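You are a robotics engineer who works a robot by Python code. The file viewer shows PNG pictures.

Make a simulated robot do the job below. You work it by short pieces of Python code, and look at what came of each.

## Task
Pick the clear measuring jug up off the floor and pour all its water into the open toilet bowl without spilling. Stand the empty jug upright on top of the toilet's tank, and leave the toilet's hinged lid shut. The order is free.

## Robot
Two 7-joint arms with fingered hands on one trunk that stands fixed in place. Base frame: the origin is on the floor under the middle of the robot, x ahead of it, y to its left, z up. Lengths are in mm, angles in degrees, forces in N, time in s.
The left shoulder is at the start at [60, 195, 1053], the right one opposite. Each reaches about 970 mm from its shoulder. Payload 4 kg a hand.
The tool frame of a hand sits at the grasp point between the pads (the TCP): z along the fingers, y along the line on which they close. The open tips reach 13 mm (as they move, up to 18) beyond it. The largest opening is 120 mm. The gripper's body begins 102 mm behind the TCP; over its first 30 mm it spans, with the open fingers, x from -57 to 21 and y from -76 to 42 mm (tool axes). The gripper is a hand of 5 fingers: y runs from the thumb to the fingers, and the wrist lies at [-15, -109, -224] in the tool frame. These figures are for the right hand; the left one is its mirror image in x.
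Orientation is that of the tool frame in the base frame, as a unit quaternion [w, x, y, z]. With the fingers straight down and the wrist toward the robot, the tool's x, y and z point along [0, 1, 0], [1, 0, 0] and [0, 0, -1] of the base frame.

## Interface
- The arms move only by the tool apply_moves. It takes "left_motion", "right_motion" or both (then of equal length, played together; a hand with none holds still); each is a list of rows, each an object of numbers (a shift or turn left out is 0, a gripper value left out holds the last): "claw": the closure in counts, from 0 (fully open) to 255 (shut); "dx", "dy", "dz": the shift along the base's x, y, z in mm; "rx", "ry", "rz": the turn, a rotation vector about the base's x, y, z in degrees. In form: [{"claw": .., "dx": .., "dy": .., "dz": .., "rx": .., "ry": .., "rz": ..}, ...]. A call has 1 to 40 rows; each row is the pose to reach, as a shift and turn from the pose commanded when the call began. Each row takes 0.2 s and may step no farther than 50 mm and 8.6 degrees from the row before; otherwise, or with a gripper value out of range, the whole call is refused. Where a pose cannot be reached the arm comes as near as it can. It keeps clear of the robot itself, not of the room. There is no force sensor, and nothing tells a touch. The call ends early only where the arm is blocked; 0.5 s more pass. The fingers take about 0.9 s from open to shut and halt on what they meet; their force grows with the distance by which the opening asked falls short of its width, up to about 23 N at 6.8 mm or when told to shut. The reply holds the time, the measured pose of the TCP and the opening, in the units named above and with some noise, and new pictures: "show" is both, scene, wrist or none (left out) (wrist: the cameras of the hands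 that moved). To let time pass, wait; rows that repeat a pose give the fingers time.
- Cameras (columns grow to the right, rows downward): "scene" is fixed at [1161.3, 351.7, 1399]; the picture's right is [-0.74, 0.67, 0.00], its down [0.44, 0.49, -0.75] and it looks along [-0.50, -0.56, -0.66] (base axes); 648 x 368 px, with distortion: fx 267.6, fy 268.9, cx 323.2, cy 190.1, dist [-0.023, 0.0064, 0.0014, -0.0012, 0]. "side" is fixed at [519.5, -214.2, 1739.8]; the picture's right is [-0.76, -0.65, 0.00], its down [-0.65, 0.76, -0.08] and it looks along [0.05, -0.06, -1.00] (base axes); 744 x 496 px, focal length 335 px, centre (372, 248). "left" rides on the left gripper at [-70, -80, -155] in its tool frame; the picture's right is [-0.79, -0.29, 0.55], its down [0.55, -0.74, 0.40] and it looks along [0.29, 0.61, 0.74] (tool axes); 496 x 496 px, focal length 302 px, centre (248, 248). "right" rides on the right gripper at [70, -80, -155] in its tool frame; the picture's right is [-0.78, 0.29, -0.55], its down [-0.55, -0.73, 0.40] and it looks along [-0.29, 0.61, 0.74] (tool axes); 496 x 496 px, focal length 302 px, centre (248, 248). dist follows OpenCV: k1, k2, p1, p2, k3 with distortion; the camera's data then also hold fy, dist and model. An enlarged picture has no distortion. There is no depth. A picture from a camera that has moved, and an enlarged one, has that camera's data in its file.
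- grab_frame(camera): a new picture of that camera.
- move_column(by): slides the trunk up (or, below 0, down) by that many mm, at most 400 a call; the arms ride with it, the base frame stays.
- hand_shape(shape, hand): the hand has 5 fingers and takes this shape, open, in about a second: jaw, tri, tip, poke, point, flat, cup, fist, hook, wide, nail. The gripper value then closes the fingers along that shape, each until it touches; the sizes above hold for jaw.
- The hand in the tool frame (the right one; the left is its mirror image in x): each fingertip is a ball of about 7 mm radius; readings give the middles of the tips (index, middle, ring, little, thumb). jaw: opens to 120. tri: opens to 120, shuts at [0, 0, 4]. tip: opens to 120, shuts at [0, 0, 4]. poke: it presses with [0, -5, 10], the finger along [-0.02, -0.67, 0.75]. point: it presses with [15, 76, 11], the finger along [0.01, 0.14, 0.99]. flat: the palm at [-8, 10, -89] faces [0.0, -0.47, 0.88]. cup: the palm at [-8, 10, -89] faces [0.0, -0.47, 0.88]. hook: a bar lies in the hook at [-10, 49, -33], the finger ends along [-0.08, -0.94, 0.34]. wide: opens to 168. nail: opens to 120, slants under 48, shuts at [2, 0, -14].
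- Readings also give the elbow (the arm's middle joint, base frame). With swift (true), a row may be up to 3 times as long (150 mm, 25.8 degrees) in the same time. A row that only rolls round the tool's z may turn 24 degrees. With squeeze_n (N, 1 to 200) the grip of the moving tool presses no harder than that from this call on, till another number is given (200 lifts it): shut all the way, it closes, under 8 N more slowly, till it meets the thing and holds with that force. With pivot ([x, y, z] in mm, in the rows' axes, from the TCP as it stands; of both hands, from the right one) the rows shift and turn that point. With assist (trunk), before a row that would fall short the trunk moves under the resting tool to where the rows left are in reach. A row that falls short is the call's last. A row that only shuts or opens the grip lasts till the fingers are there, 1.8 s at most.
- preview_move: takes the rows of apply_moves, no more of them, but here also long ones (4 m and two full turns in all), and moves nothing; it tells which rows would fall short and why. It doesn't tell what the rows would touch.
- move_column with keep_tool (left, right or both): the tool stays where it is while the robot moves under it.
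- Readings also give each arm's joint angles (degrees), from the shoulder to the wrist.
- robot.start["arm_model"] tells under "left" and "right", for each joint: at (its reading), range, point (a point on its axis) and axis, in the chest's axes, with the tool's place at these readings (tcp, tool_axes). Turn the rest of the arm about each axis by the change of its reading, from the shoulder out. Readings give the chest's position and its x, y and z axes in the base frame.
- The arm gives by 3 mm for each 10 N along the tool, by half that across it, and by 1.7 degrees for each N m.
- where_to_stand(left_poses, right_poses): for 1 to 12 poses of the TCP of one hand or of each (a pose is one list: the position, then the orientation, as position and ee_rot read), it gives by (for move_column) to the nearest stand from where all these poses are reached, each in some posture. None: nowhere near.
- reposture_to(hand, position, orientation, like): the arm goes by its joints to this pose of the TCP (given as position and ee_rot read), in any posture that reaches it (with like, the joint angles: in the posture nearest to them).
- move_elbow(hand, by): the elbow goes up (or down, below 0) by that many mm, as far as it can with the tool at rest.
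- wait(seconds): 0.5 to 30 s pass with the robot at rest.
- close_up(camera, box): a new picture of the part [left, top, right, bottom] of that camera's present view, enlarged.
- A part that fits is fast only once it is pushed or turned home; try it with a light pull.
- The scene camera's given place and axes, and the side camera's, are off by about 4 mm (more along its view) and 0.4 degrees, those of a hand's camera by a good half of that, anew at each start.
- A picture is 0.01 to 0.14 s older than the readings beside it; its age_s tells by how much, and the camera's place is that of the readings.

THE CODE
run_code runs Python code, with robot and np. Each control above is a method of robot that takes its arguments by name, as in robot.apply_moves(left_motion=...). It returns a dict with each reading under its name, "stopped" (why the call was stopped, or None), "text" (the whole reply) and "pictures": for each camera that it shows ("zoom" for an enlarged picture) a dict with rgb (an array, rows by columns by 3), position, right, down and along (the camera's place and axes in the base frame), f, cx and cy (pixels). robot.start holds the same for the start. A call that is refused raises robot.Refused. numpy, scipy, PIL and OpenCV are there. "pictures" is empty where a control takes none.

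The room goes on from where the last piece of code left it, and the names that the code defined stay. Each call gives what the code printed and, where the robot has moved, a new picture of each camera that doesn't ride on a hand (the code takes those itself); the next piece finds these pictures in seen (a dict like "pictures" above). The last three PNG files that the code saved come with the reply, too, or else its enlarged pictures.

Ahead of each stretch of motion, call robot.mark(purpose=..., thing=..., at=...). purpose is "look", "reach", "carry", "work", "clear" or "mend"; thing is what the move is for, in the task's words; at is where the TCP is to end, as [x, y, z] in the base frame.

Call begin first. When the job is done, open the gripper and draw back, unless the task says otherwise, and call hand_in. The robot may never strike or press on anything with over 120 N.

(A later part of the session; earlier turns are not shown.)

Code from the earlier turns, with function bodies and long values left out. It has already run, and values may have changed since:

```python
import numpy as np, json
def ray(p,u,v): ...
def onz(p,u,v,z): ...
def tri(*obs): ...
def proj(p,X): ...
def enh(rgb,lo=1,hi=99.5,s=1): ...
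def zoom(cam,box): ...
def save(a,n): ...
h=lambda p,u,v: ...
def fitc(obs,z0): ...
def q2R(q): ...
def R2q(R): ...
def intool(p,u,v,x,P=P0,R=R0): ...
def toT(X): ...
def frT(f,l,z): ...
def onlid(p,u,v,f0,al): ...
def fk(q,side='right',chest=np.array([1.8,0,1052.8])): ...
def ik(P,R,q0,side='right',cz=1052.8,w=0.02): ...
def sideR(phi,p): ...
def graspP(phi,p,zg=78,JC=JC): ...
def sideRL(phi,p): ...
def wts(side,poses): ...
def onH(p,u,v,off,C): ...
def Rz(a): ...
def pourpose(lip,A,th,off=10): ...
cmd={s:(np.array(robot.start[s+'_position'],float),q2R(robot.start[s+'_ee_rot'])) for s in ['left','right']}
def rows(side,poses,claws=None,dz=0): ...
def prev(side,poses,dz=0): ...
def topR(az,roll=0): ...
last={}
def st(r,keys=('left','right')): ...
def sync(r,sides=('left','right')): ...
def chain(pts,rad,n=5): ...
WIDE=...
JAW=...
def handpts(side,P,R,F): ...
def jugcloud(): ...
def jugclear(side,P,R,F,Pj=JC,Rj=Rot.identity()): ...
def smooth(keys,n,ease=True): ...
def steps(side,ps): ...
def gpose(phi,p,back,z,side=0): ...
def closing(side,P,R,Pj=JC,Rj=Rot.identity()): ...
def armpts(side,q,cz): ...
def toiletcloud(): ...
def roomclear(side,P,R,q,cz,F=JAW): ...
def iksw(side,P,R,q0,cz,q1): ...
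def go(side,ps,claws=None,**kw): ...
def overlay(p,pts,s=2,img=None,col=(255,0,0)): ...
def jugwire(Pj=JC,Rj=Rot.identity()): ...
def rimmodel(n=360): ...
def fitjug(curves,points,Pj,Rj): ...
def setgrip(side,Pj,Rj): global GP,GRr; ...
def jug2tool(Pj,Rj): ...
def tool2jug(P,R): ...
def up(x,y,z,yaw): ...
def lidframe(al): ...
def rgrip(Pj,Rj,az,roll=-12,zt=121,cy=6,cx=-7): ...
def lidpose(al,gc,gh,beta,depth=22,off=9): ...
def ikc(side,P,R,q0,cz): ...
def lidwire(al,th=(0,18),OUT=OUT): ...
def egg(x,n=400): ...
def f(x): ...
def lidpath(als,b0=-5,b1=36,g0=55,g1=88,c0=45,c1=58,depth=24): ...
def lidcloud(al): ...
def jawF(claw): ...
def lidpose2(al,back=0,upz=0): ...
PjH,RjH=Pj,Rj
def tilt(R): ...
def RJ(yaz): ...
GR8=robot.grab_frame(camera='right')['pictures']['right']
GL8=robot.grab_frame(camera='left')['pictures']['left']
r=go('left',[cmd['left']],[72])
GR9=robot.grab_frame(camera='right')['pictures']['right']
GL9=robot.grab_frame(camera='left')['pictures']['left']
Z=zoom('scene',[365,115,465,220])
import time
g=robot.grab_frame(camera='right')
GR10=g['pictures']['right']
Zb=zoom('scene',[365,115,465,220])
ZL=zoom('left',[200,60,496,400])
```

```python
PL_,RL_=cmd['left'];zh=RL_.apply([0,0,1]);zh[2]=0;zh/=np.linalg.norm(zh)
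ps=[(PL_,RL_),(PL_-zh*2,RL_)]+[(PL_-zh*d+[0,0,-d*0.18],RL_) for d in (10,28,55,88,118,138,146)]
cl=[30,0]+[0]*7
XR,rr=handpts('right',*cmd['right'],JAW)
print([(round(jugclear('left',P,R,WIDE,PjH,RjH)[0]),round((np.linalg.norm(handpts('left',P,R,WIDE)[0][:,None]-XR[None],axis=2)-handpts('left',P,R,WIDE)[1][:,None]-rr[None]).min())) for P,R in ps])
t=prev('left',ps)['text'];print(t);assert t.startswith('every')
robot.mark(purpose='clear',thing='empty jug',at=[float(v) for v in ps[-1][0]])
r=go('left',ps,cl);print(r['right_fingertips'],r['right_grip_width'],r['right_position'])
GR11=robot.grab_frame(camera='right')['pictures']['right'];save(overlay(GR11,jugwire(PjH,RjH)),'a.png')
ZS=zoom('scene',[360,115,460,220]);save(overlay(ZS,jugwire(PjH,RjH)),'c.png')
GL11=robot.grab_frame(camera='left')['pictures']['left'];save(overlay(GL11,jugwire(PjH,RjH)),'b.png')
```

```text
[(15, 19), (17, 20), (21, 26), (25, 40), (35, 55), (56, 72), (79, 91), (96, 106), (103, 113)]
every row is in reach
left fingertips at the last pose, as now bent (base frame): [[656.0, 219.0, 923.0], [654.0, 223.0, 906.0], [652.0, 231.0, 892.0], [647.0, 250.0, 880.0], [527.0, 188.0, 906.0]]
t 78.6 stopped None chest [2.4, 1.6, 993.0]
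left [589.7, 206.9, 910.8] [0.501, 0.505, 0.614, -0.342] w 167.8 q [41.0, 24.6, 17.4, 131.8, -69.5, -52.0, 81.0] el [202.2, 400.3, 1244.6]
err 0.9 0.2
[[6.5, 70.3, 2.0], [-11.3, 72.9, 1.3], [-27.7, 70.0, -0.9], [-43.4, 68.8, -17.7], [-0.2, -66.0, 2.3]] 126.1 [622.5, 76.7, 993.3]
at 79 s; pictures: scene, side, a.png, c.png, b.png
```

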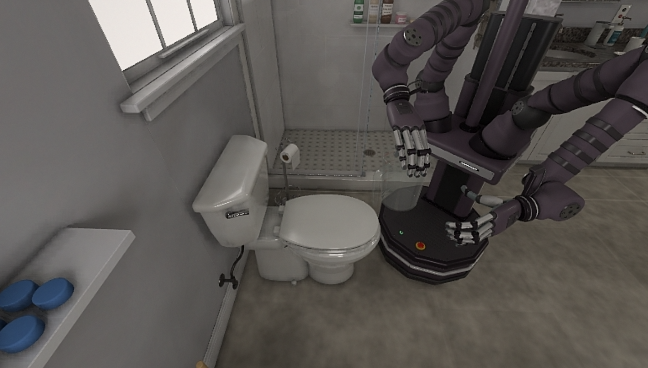

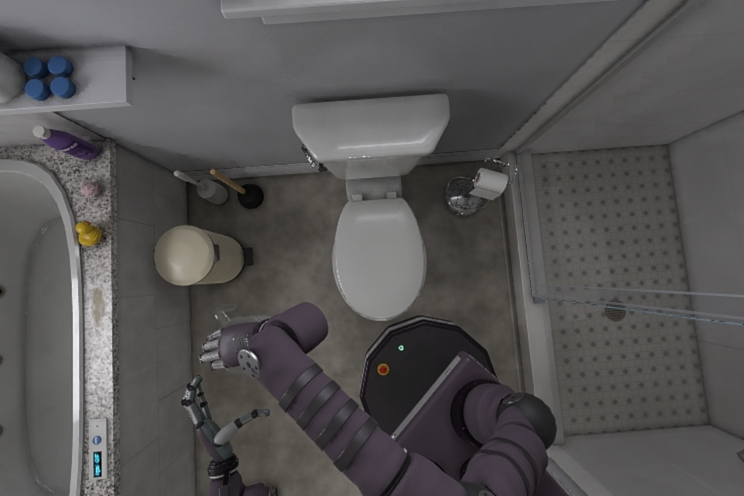

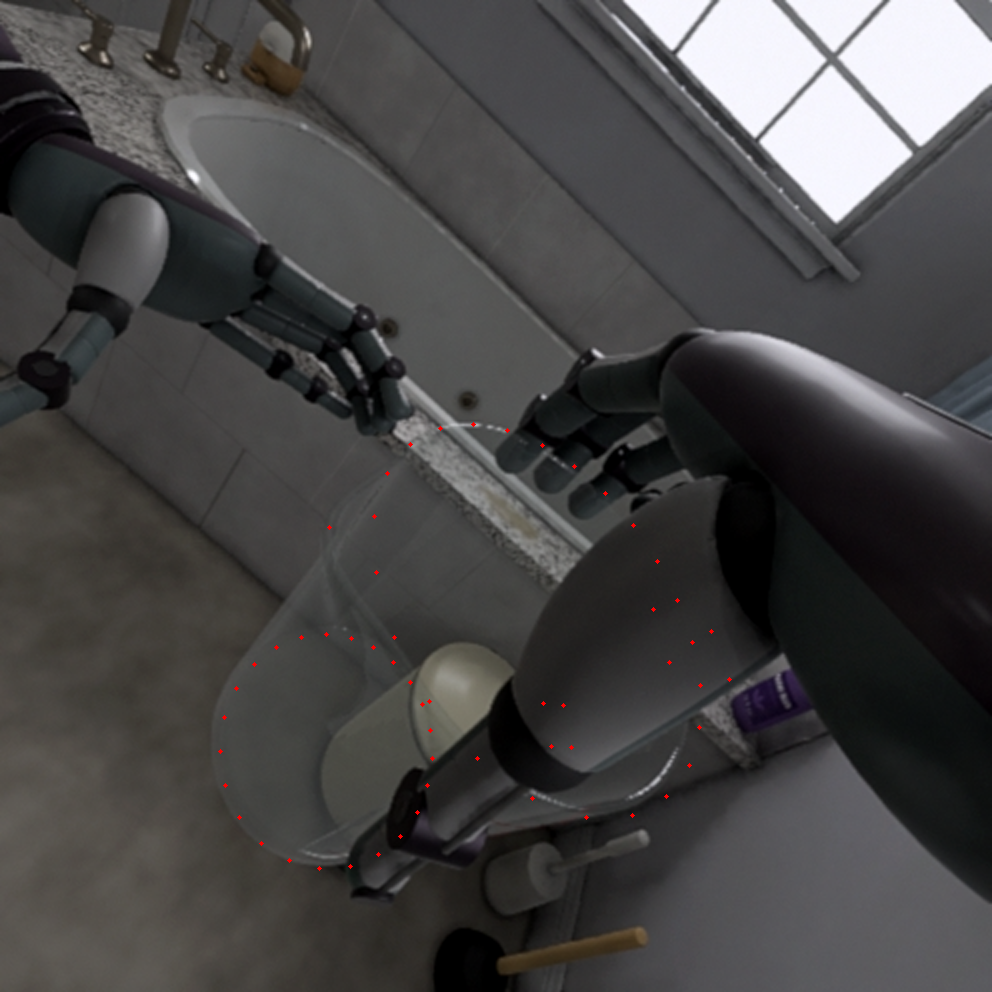

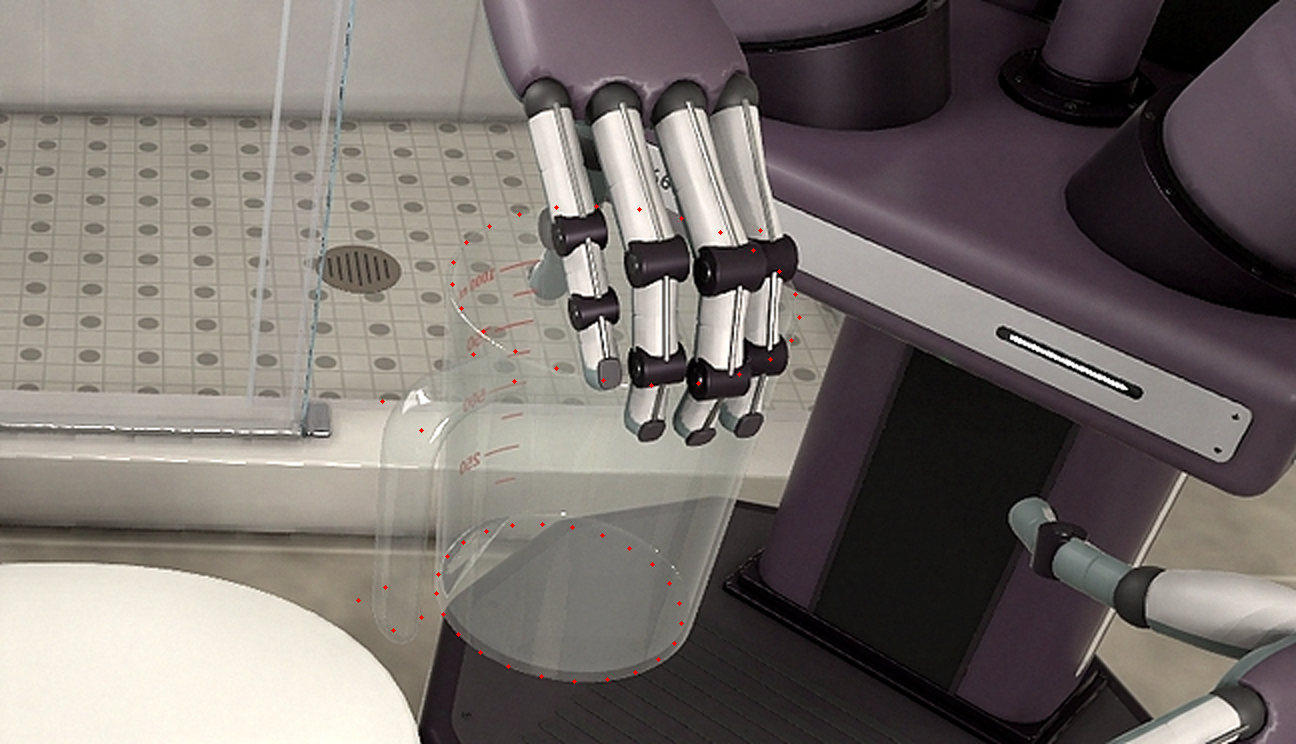

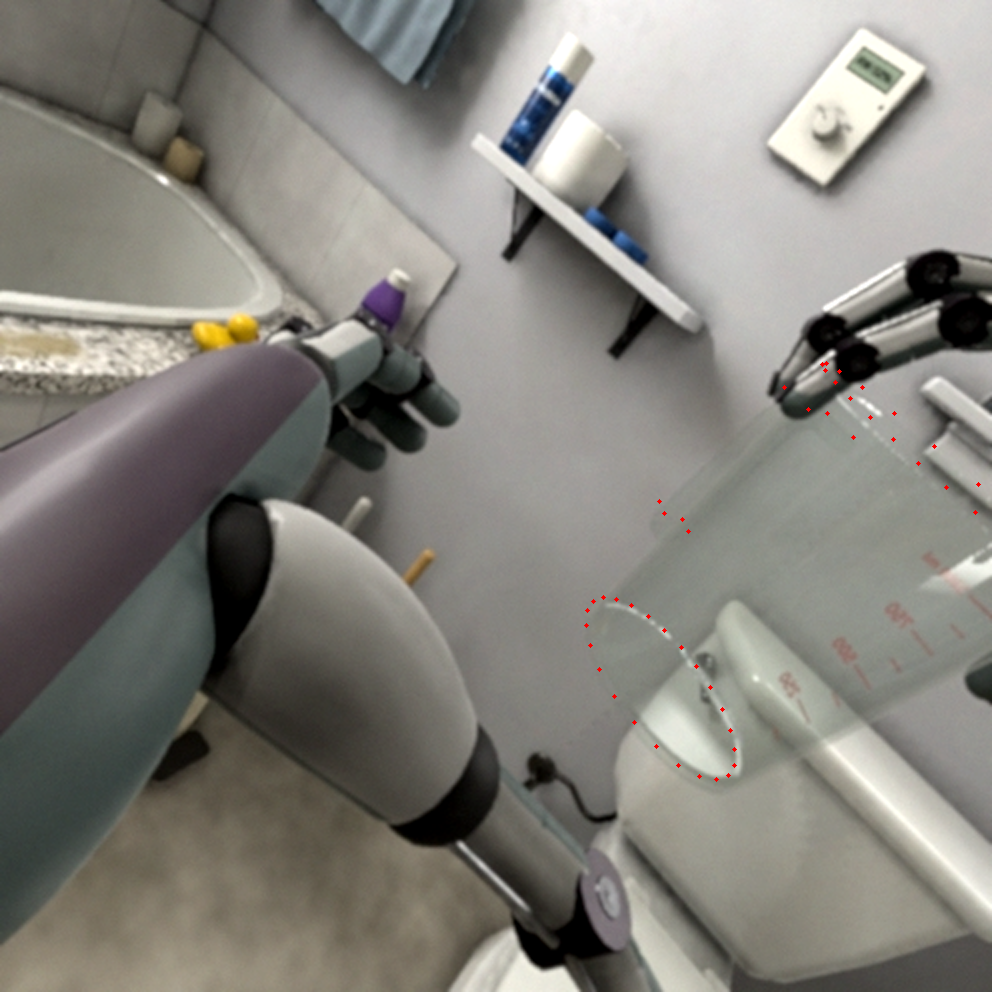

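```python
setgrip('right',PjH,RjH)
P_,R_=np.array(r['right_position']),q2R(r['right_ee_rot'])
GP=RjH.inv().apply(P_-PjH);GRr=RjH.inv()*R_
def tankwire(z,fb=-243):
    o=[frT(fb,l,z) for l in np.linspace(-220,220,9)]+[frT(-62,l,z-6) for l in np.linspace(-150,150,7)]+[frT(f,sg*235,z) for f in (-225,-195,-170) for sg in (1,-1)]
    return np.array(o)
LT_=zoom('left',[290,270,496,476]);save(overlay(LT_,tankwire(740)),'a.png')
ST=zoom('scene',[185,125,285,235]);save(overlay(ST,tankwire(740)),'b.png')
DT=zoom('side',[280,80,460,200]);save(overlay(DT,tankwire(740)),'c.png')
```

```text
at 79 s; pictures: a.png, b.png, c.png
```

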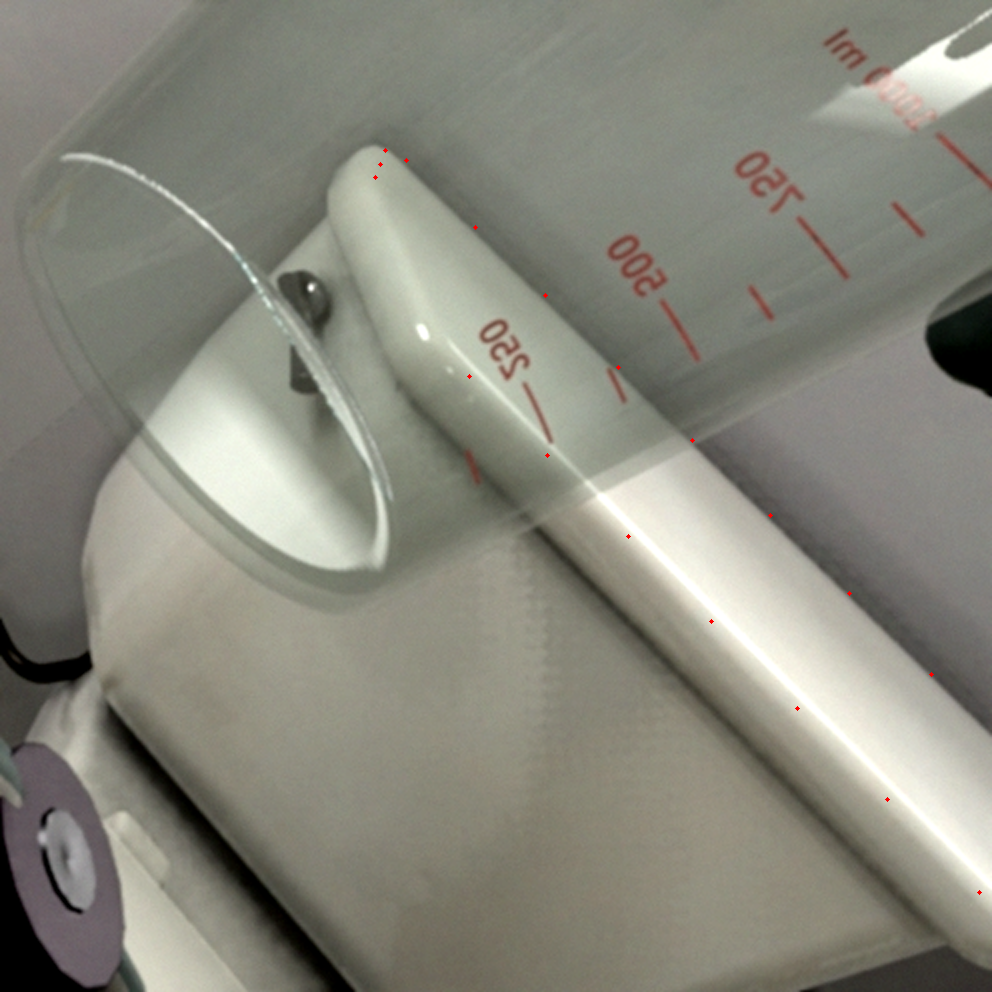

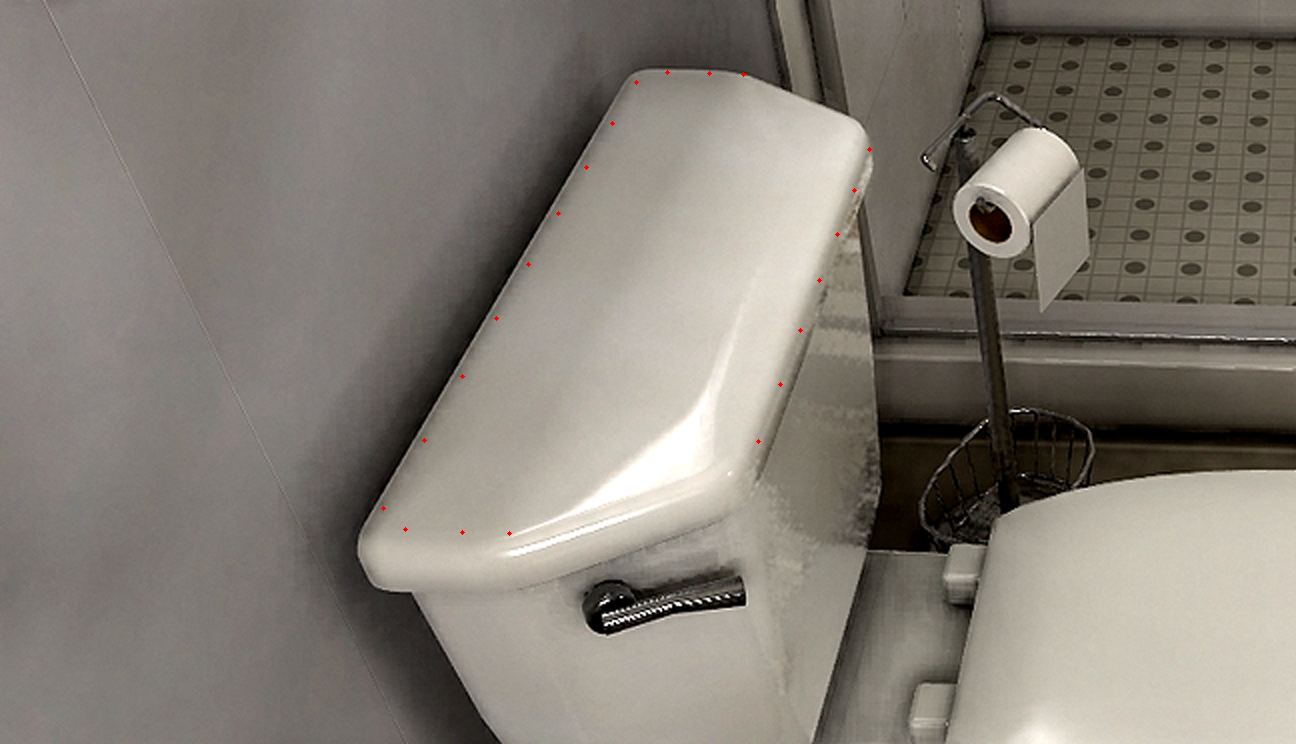

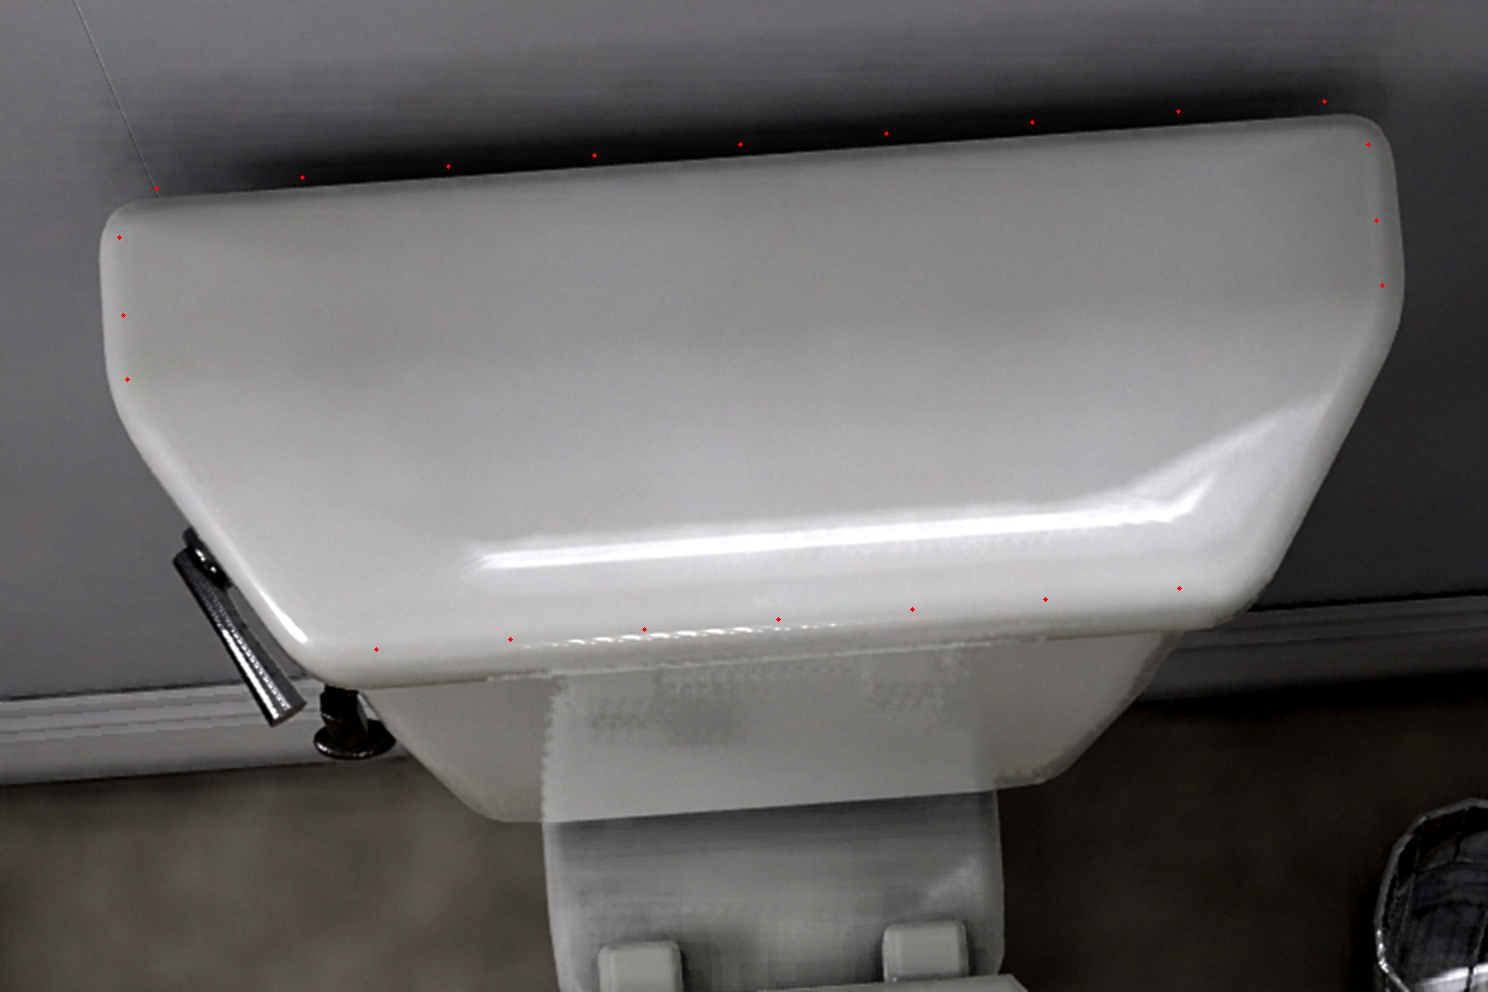

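```python
yawj=lambda yaz: Rz(yaz-120)
def upR(P,yaz): return jug2tool(np.array(P,float),yawj(yaz))
TGT=frT(-155,-60,740)
Pc,Rc=cmd['right']
KC=[cmd['right'],(Pc+[15,-90,6],upR([0,0,0],57)[1]),(np.array([420,-380,990.]),upR([0,0,0],40)[1]),upR(TGT+[-75,45,75],-25),upR(TGT+[0,0,25],-35)]
ps=smooth(KC,38);print(steps('right',ps))
fin=[upR(TGT+[0,0,z],-35) for z in (15,5,-2)]+[upR(TGT+[0,0,70],-35)]
t=prev('right',ps)['text'];print(t,prev('right',ps[:-2]+fin)['text']);assert t.startswith('every')
robot.mark(purpose='carry',thing="empty jug onto the toilet's tank",at=[float(v) for v in fin[2][0]])
r=go('right',ps);print(r['right_fingertips'])
def now(): return tool2jug(np.array(last['right_position']),q2R(last['right_ee_rot']))
jw=np.vstack([jugwire(*now()),tankwire(740)])
GR12=robot.grab_frame(camera='right')['pictures']['right'];save(overlay(GR12,jw),'a.png')
ZS=zoom('scene',[200,110,280,190]);save(overlay(ZS,jw),'c.png')
ZL=zoom('left',[380,340,496,456]);save(overlay(ZL,jw),'b.png');print(proj(GL11,TGT),now()[0],now()[1].apply([0,0,100]))
```

```text
(np.float64(36.61311657627336), np.float64(6.080272683989334))
every row is in reach
right fingertips at the last pose, as now bent (base frame): [[832.0, -629.0, 896.0], [825.0, -644.0, 898.0], [813.0, -657.0, 899.0], [800.0, -666.0, 916.0], [720.0, -558.0, 868.0]] every row is in reach
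right fingertips at the last pose, as now bent (base frame): [[832.0, -629.0, 941.0], [825.0, -644.0, 943.0], [813.0, -657.0, 944.0], [800.0, -666.0, 961.0], [720.0, -558.0, 913.0]]
t 87.0 stopped None chest [1.9, -0.9, 992.4]
right [772.6, -594.7, 884.5] [0.091, 0.88, 0.463, 0.047] w 117.0 q [29.1, 44.3, 10.3, 66.4, -73.9, 25.2, 58.3] el [300.3, -390.2, 1160.3]
err 2.7 0.3
[[6.0, 69.3, 2.9], [-11.3, 71.7, 1.5], [-28.1, 68.6, 0.0], [-43.4, 68.8, -17.7], [-0.2, -61.3, 2.4]]
[[455.7 396.3]] [ 774.  -604.2  767.4] [  0.2  -0.3 100. ]
at 87 s; pictures: scene, side, a.png, c.png, b.png
```

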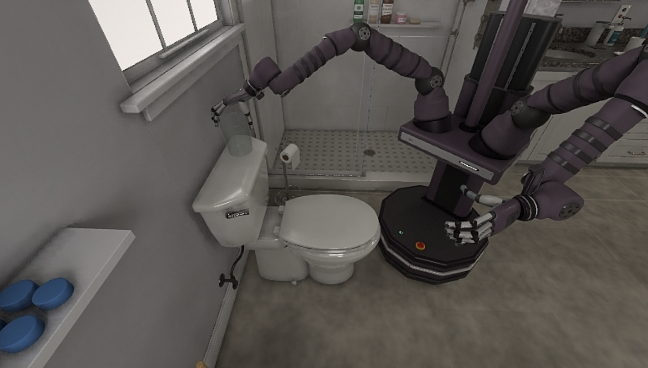

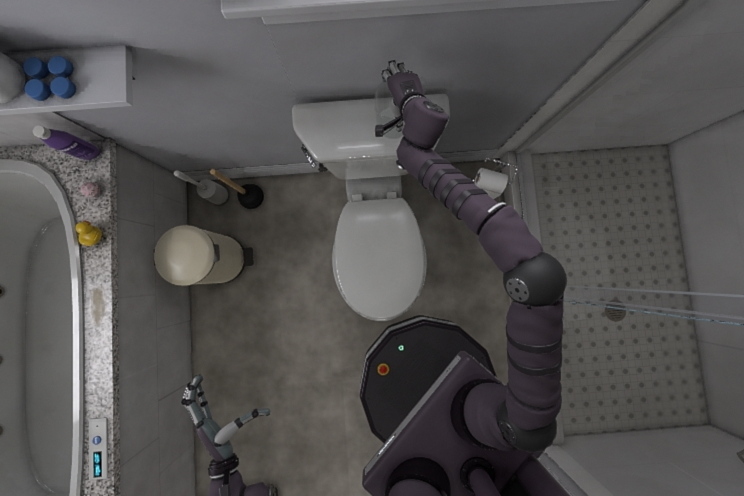

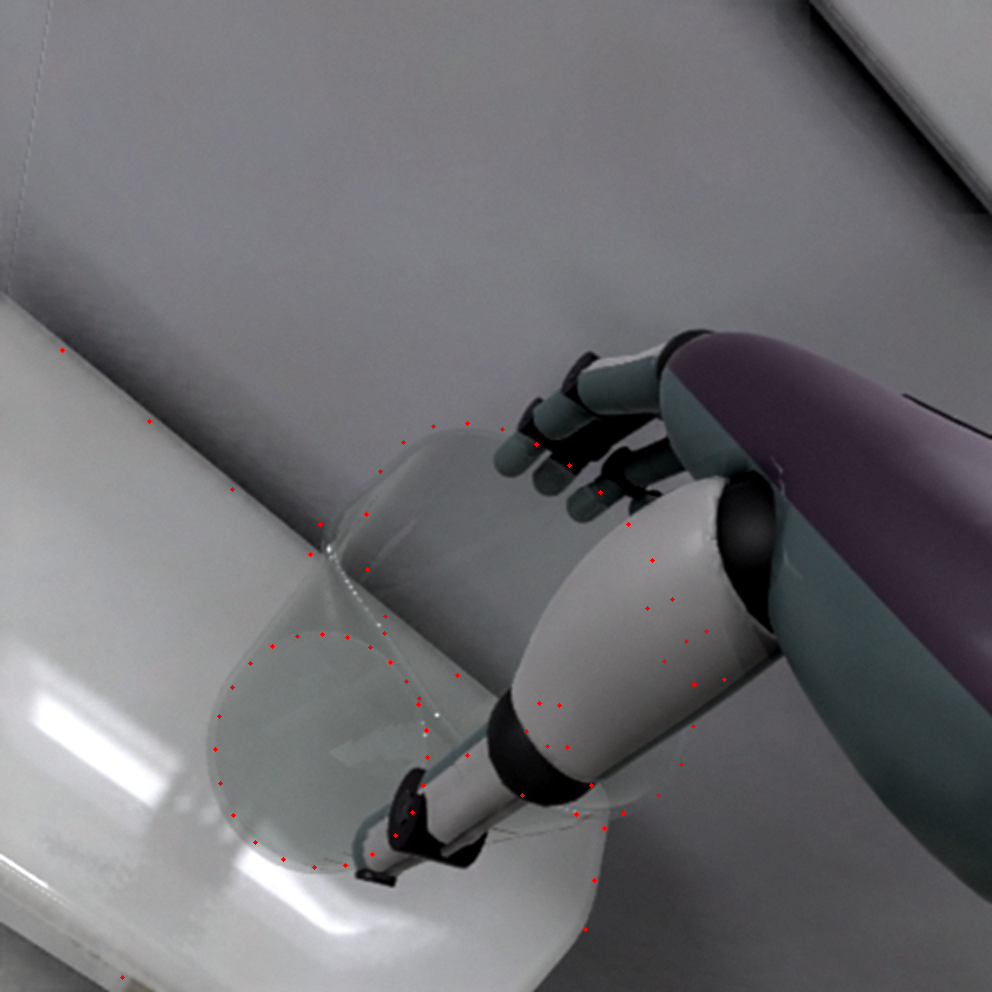

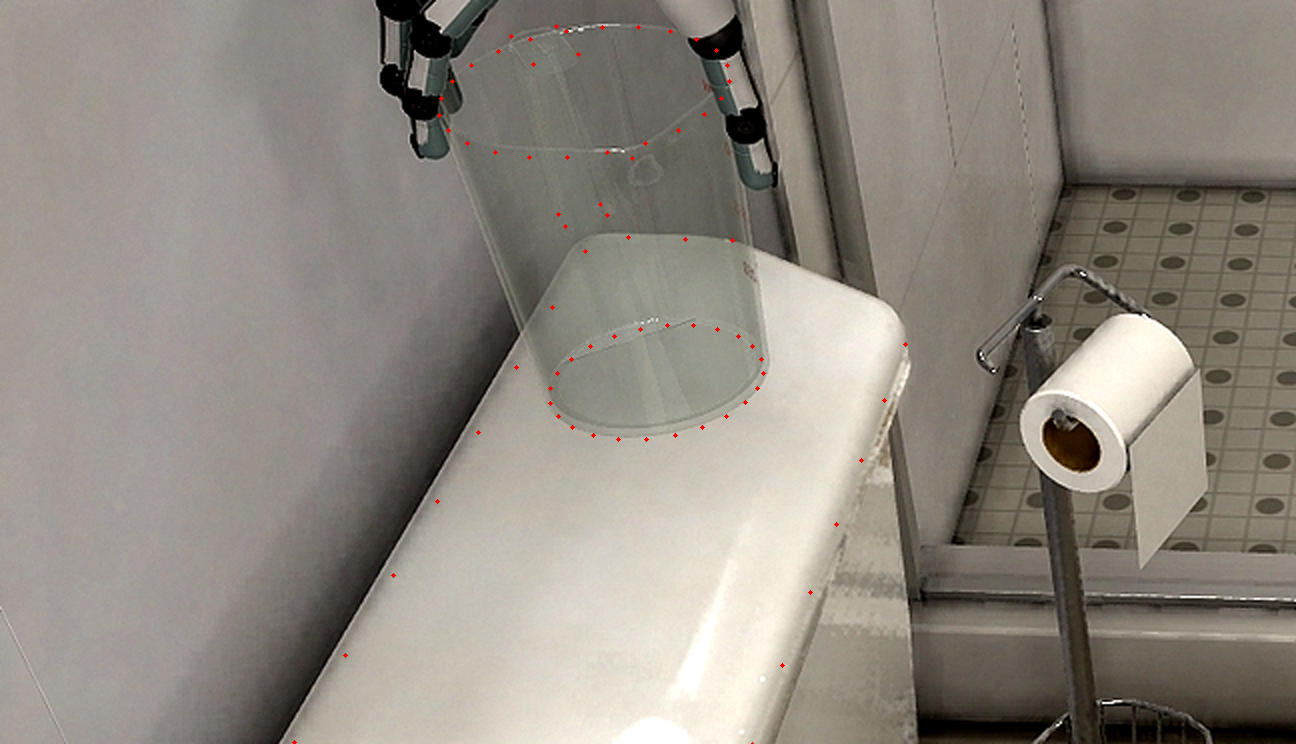

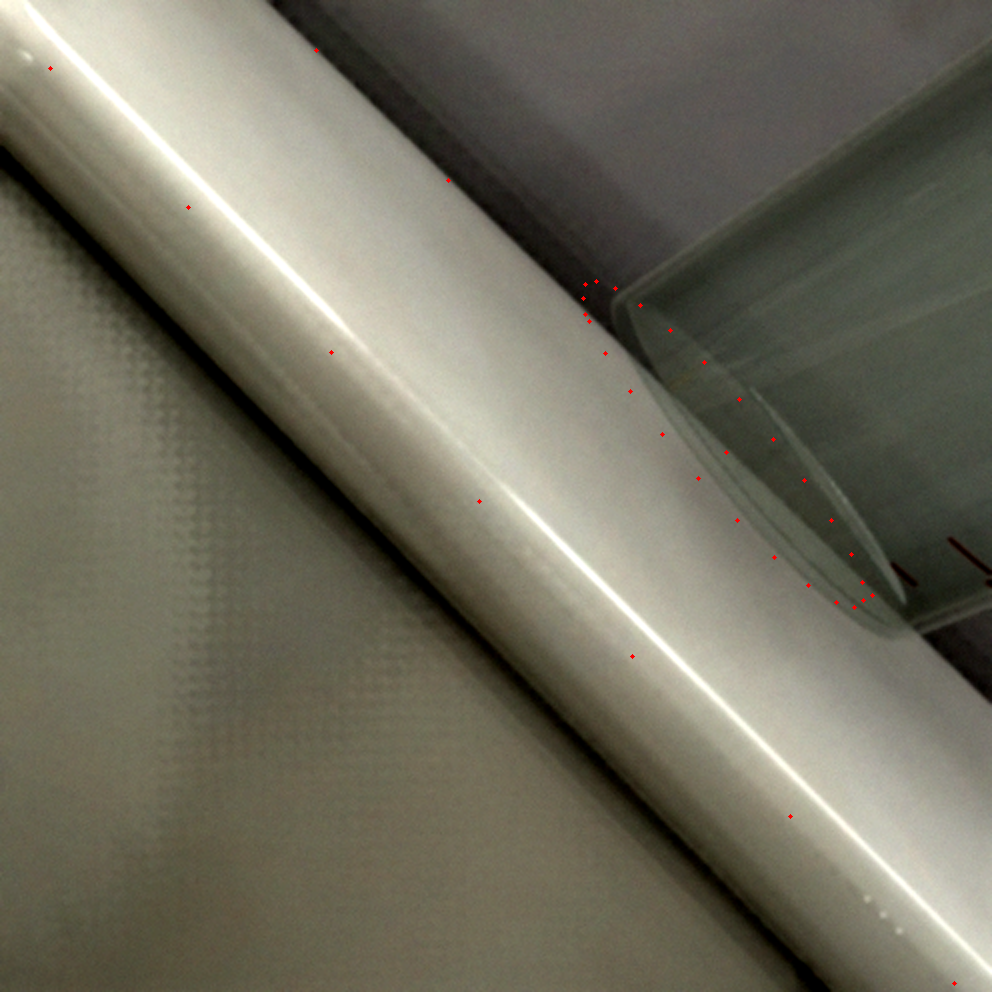

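```python
Pc,Rc=cmd['right'];z0=last['right_position'][2]
ps=[(Pc-[0,0,d],Rc) for d in (5,12,18,22,25,27,28)]
r=go('right',ps);print(r['right_fingertips'],z0-r['right_position'][2],now()[0])
jw=np.vstack([jugwire(*now()),tankwire(740)])
GR13=robot.grab_frame(camera='right')['pictures']['right'];save(overlay(GR13,jw),'a.png')
ZS=zoom('scene',[200,110,280,190]);save(overlay(ZS,jw),'c.png')
ZL=zoom('left',[380,340,496,456]);save(overlay(ZL,jw),'b.png')
```

```text
t 88.7 stopped None chest [2.6, -0.4, 992.5]
right [771.2, -595.9, 856.7] [0.093, 0.88, 0.464, 0.047] w 117.0 q [29.2, 45.7, 7.8, 68.1, -79.3, 21.9, 64.8] el [304.5, -394.9, 1154.3]
err 4.0 0.3
[[6.0, 69.3, 2.9], [-11.3, 71.7, 1.5], [-28.4, 68.4, -0.1], [-43.4, 68.8, -17.7], [-0.2, -61.3, 2.4]] 27.799999999999955 [ 772.8 -605.8  739.6]
at 89 s; pictures: scene, side, a.png, c.png, b.png
```

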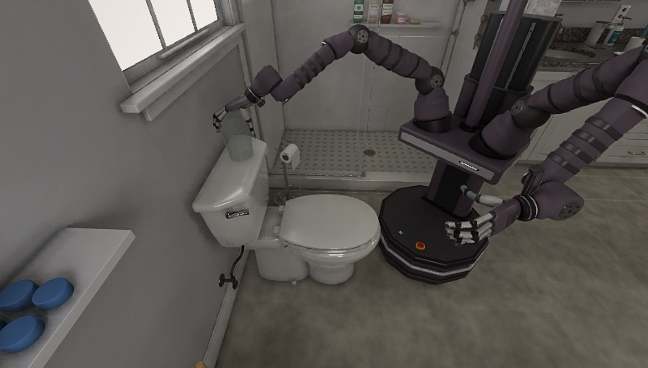

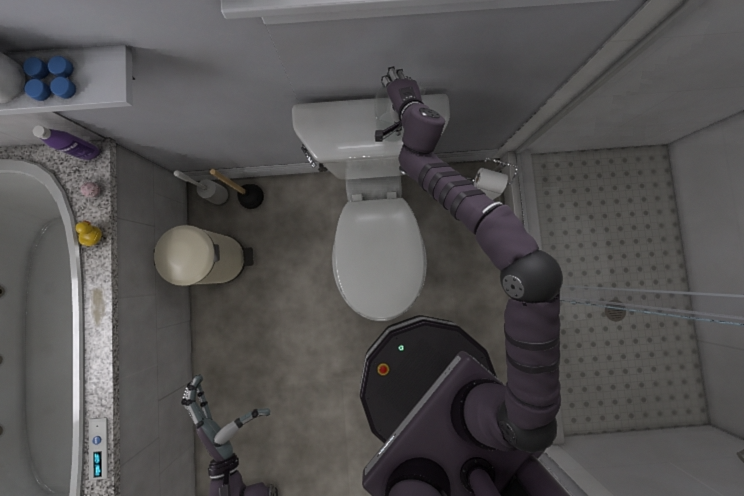

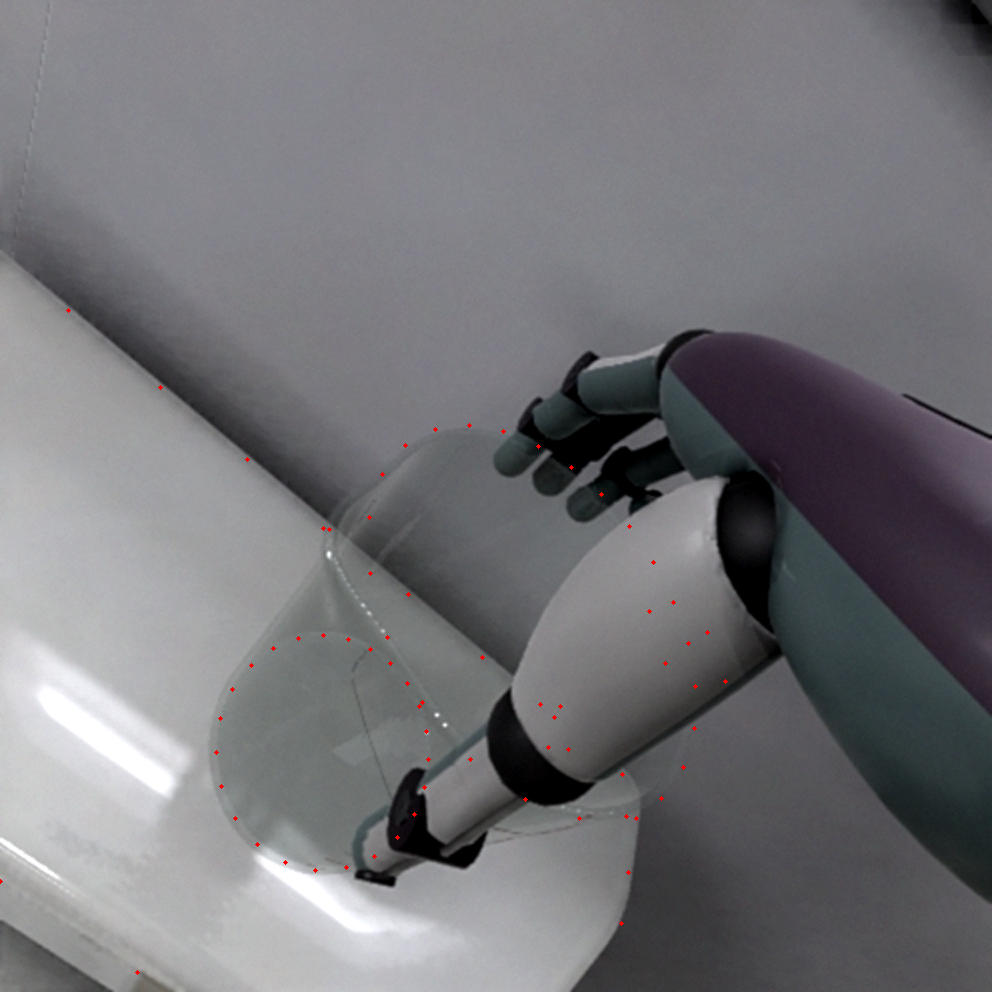

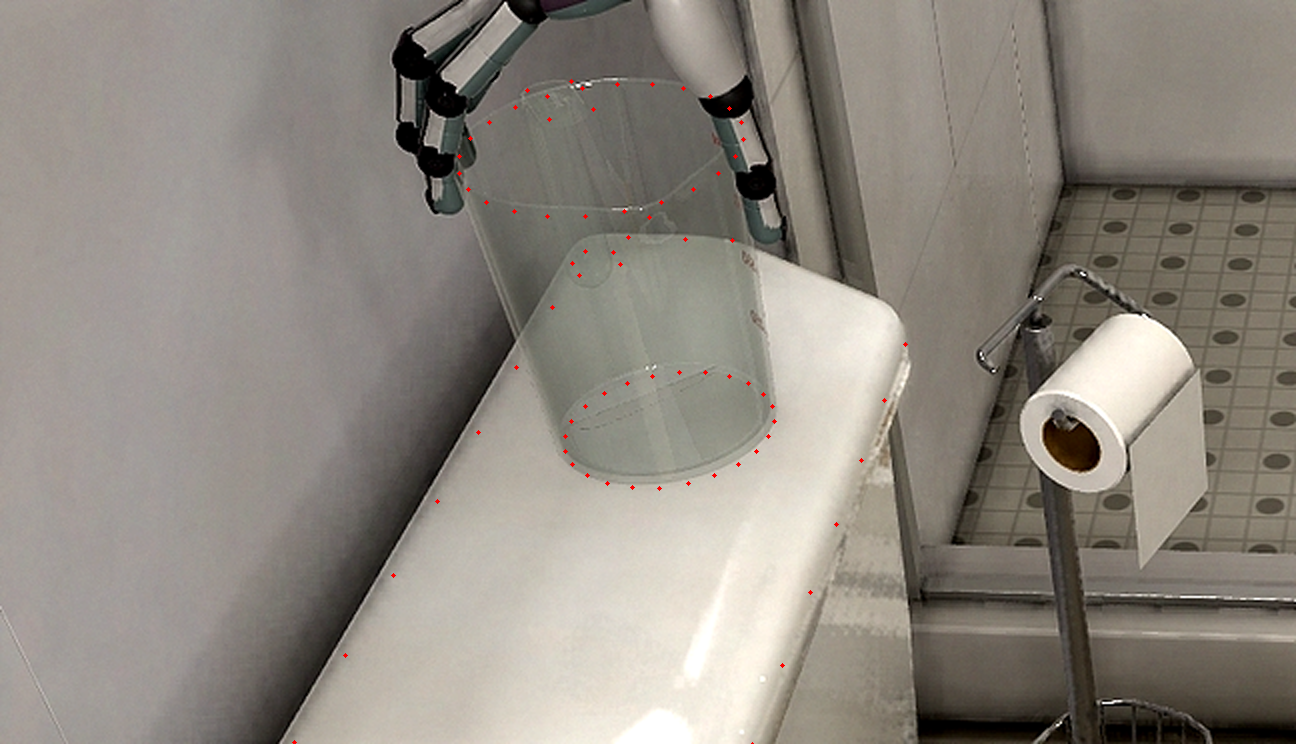

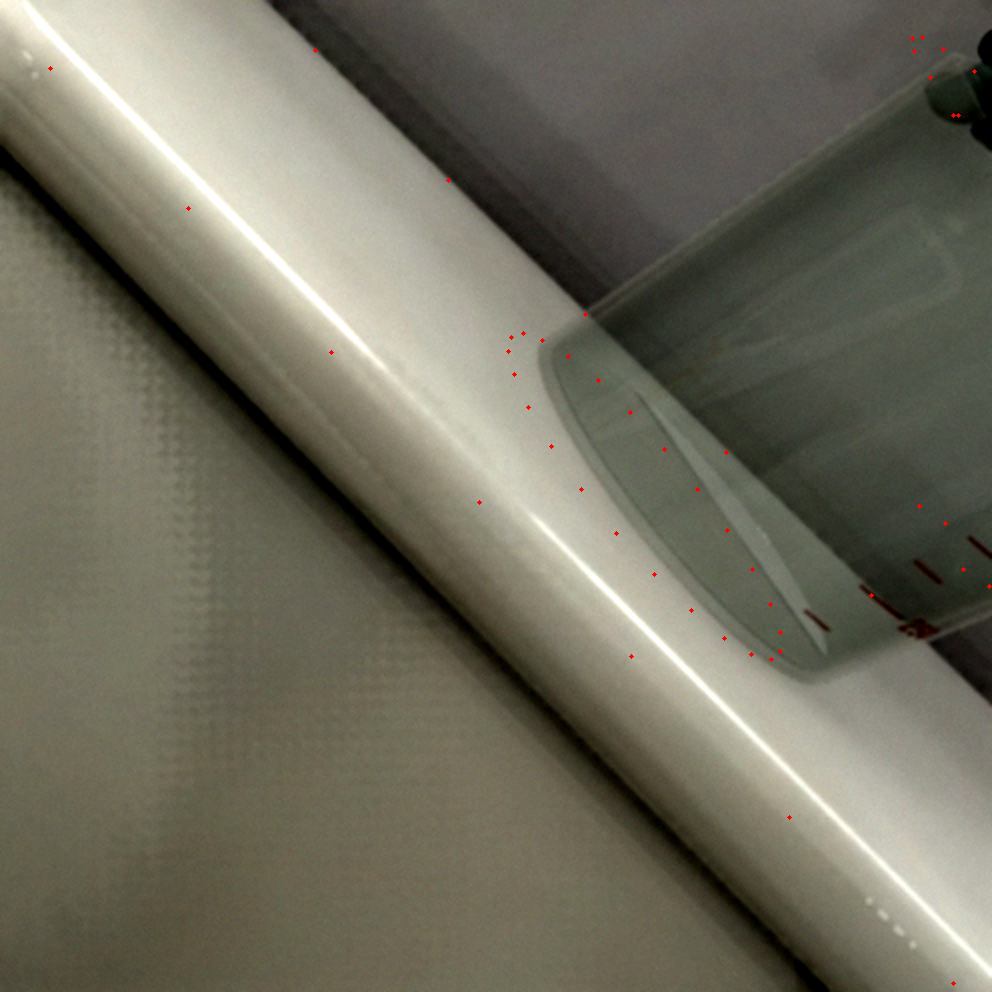

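```python
PjT,RjT=now();Pc,Rc=cmd['right'];b=-Rc.apply([0,1,0]);b[2]=0;b/=np.linalg.norm(b)
ps=[(Pc,Rc),(Pc,Rc)]+[(Pc+[0,0,u]+b*d,Rc) for u,d in [(5,0),(18,0),(38,1),(58,9),(76,28),(91,58),(103,95),(112,135),(118,168),(121,190),(122,198)]]
cl=[50,15]+[10]*11
F=WIDE+(JAW-WIDE)*0.15
print([round(jugclear('right',P,R,F,PjT,RjT)[0]) for P,R in ps],[round((toT(handpts('right',P,R,F)[0])[:,0]-10).min()) for P,R in ps])
t=prev('right',ps)['text'];print(t);assert t.startswith('every')
robot.mark(purpose='clear',thing='empty jug',at=[float(v) for v in ps[-1][0]])
r=go('right',ps,cl)
GR14=robot.grab_frame(camera='right')['pictures']['right'];save(overlay(GR14,jugwire(PjT,RjT)),'a.png')
ZS=zoom('scene',[180,100,400,290]);save(enh(ZS['rgb'],s=2),'c.png')
ZL=zoom('left',[350,300,496,446]);save(enh(ZL['rgb'],s=2),'b.png')
```

```text
[10, 10, 10, 15, 25, 40, 65, 86, 98, 100, 111, 121, 125] [-245, -245, -245, -245, -244, -236, -217, -188, -151, -112, -79, -58, -50]
every row is in reach
right fingertips at the last pose, as now bent (base frame): [[669.0, -516.0, 989.0], [662.0, -531.0, 991.0], [649.0, -543.0, 992.0], [638.0, -553.0, 1010.0], [560.0, -448.0, 962.0]]
t 93.8 stopped None chest [2.1, -0.3, 992.4]
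right [608.8, -482.5, 977.9] [0.092, 0.88, 0.464, 0.046] w 160.6 q [24.0, 7.4, 5.6, 114.5, -92.8, 24.0, 86.9] el [140.1, -342.0, 1304.3]
err 3.0 0.4
at 94 s; pictures: scene, side, a.png, c.png, b.png
```

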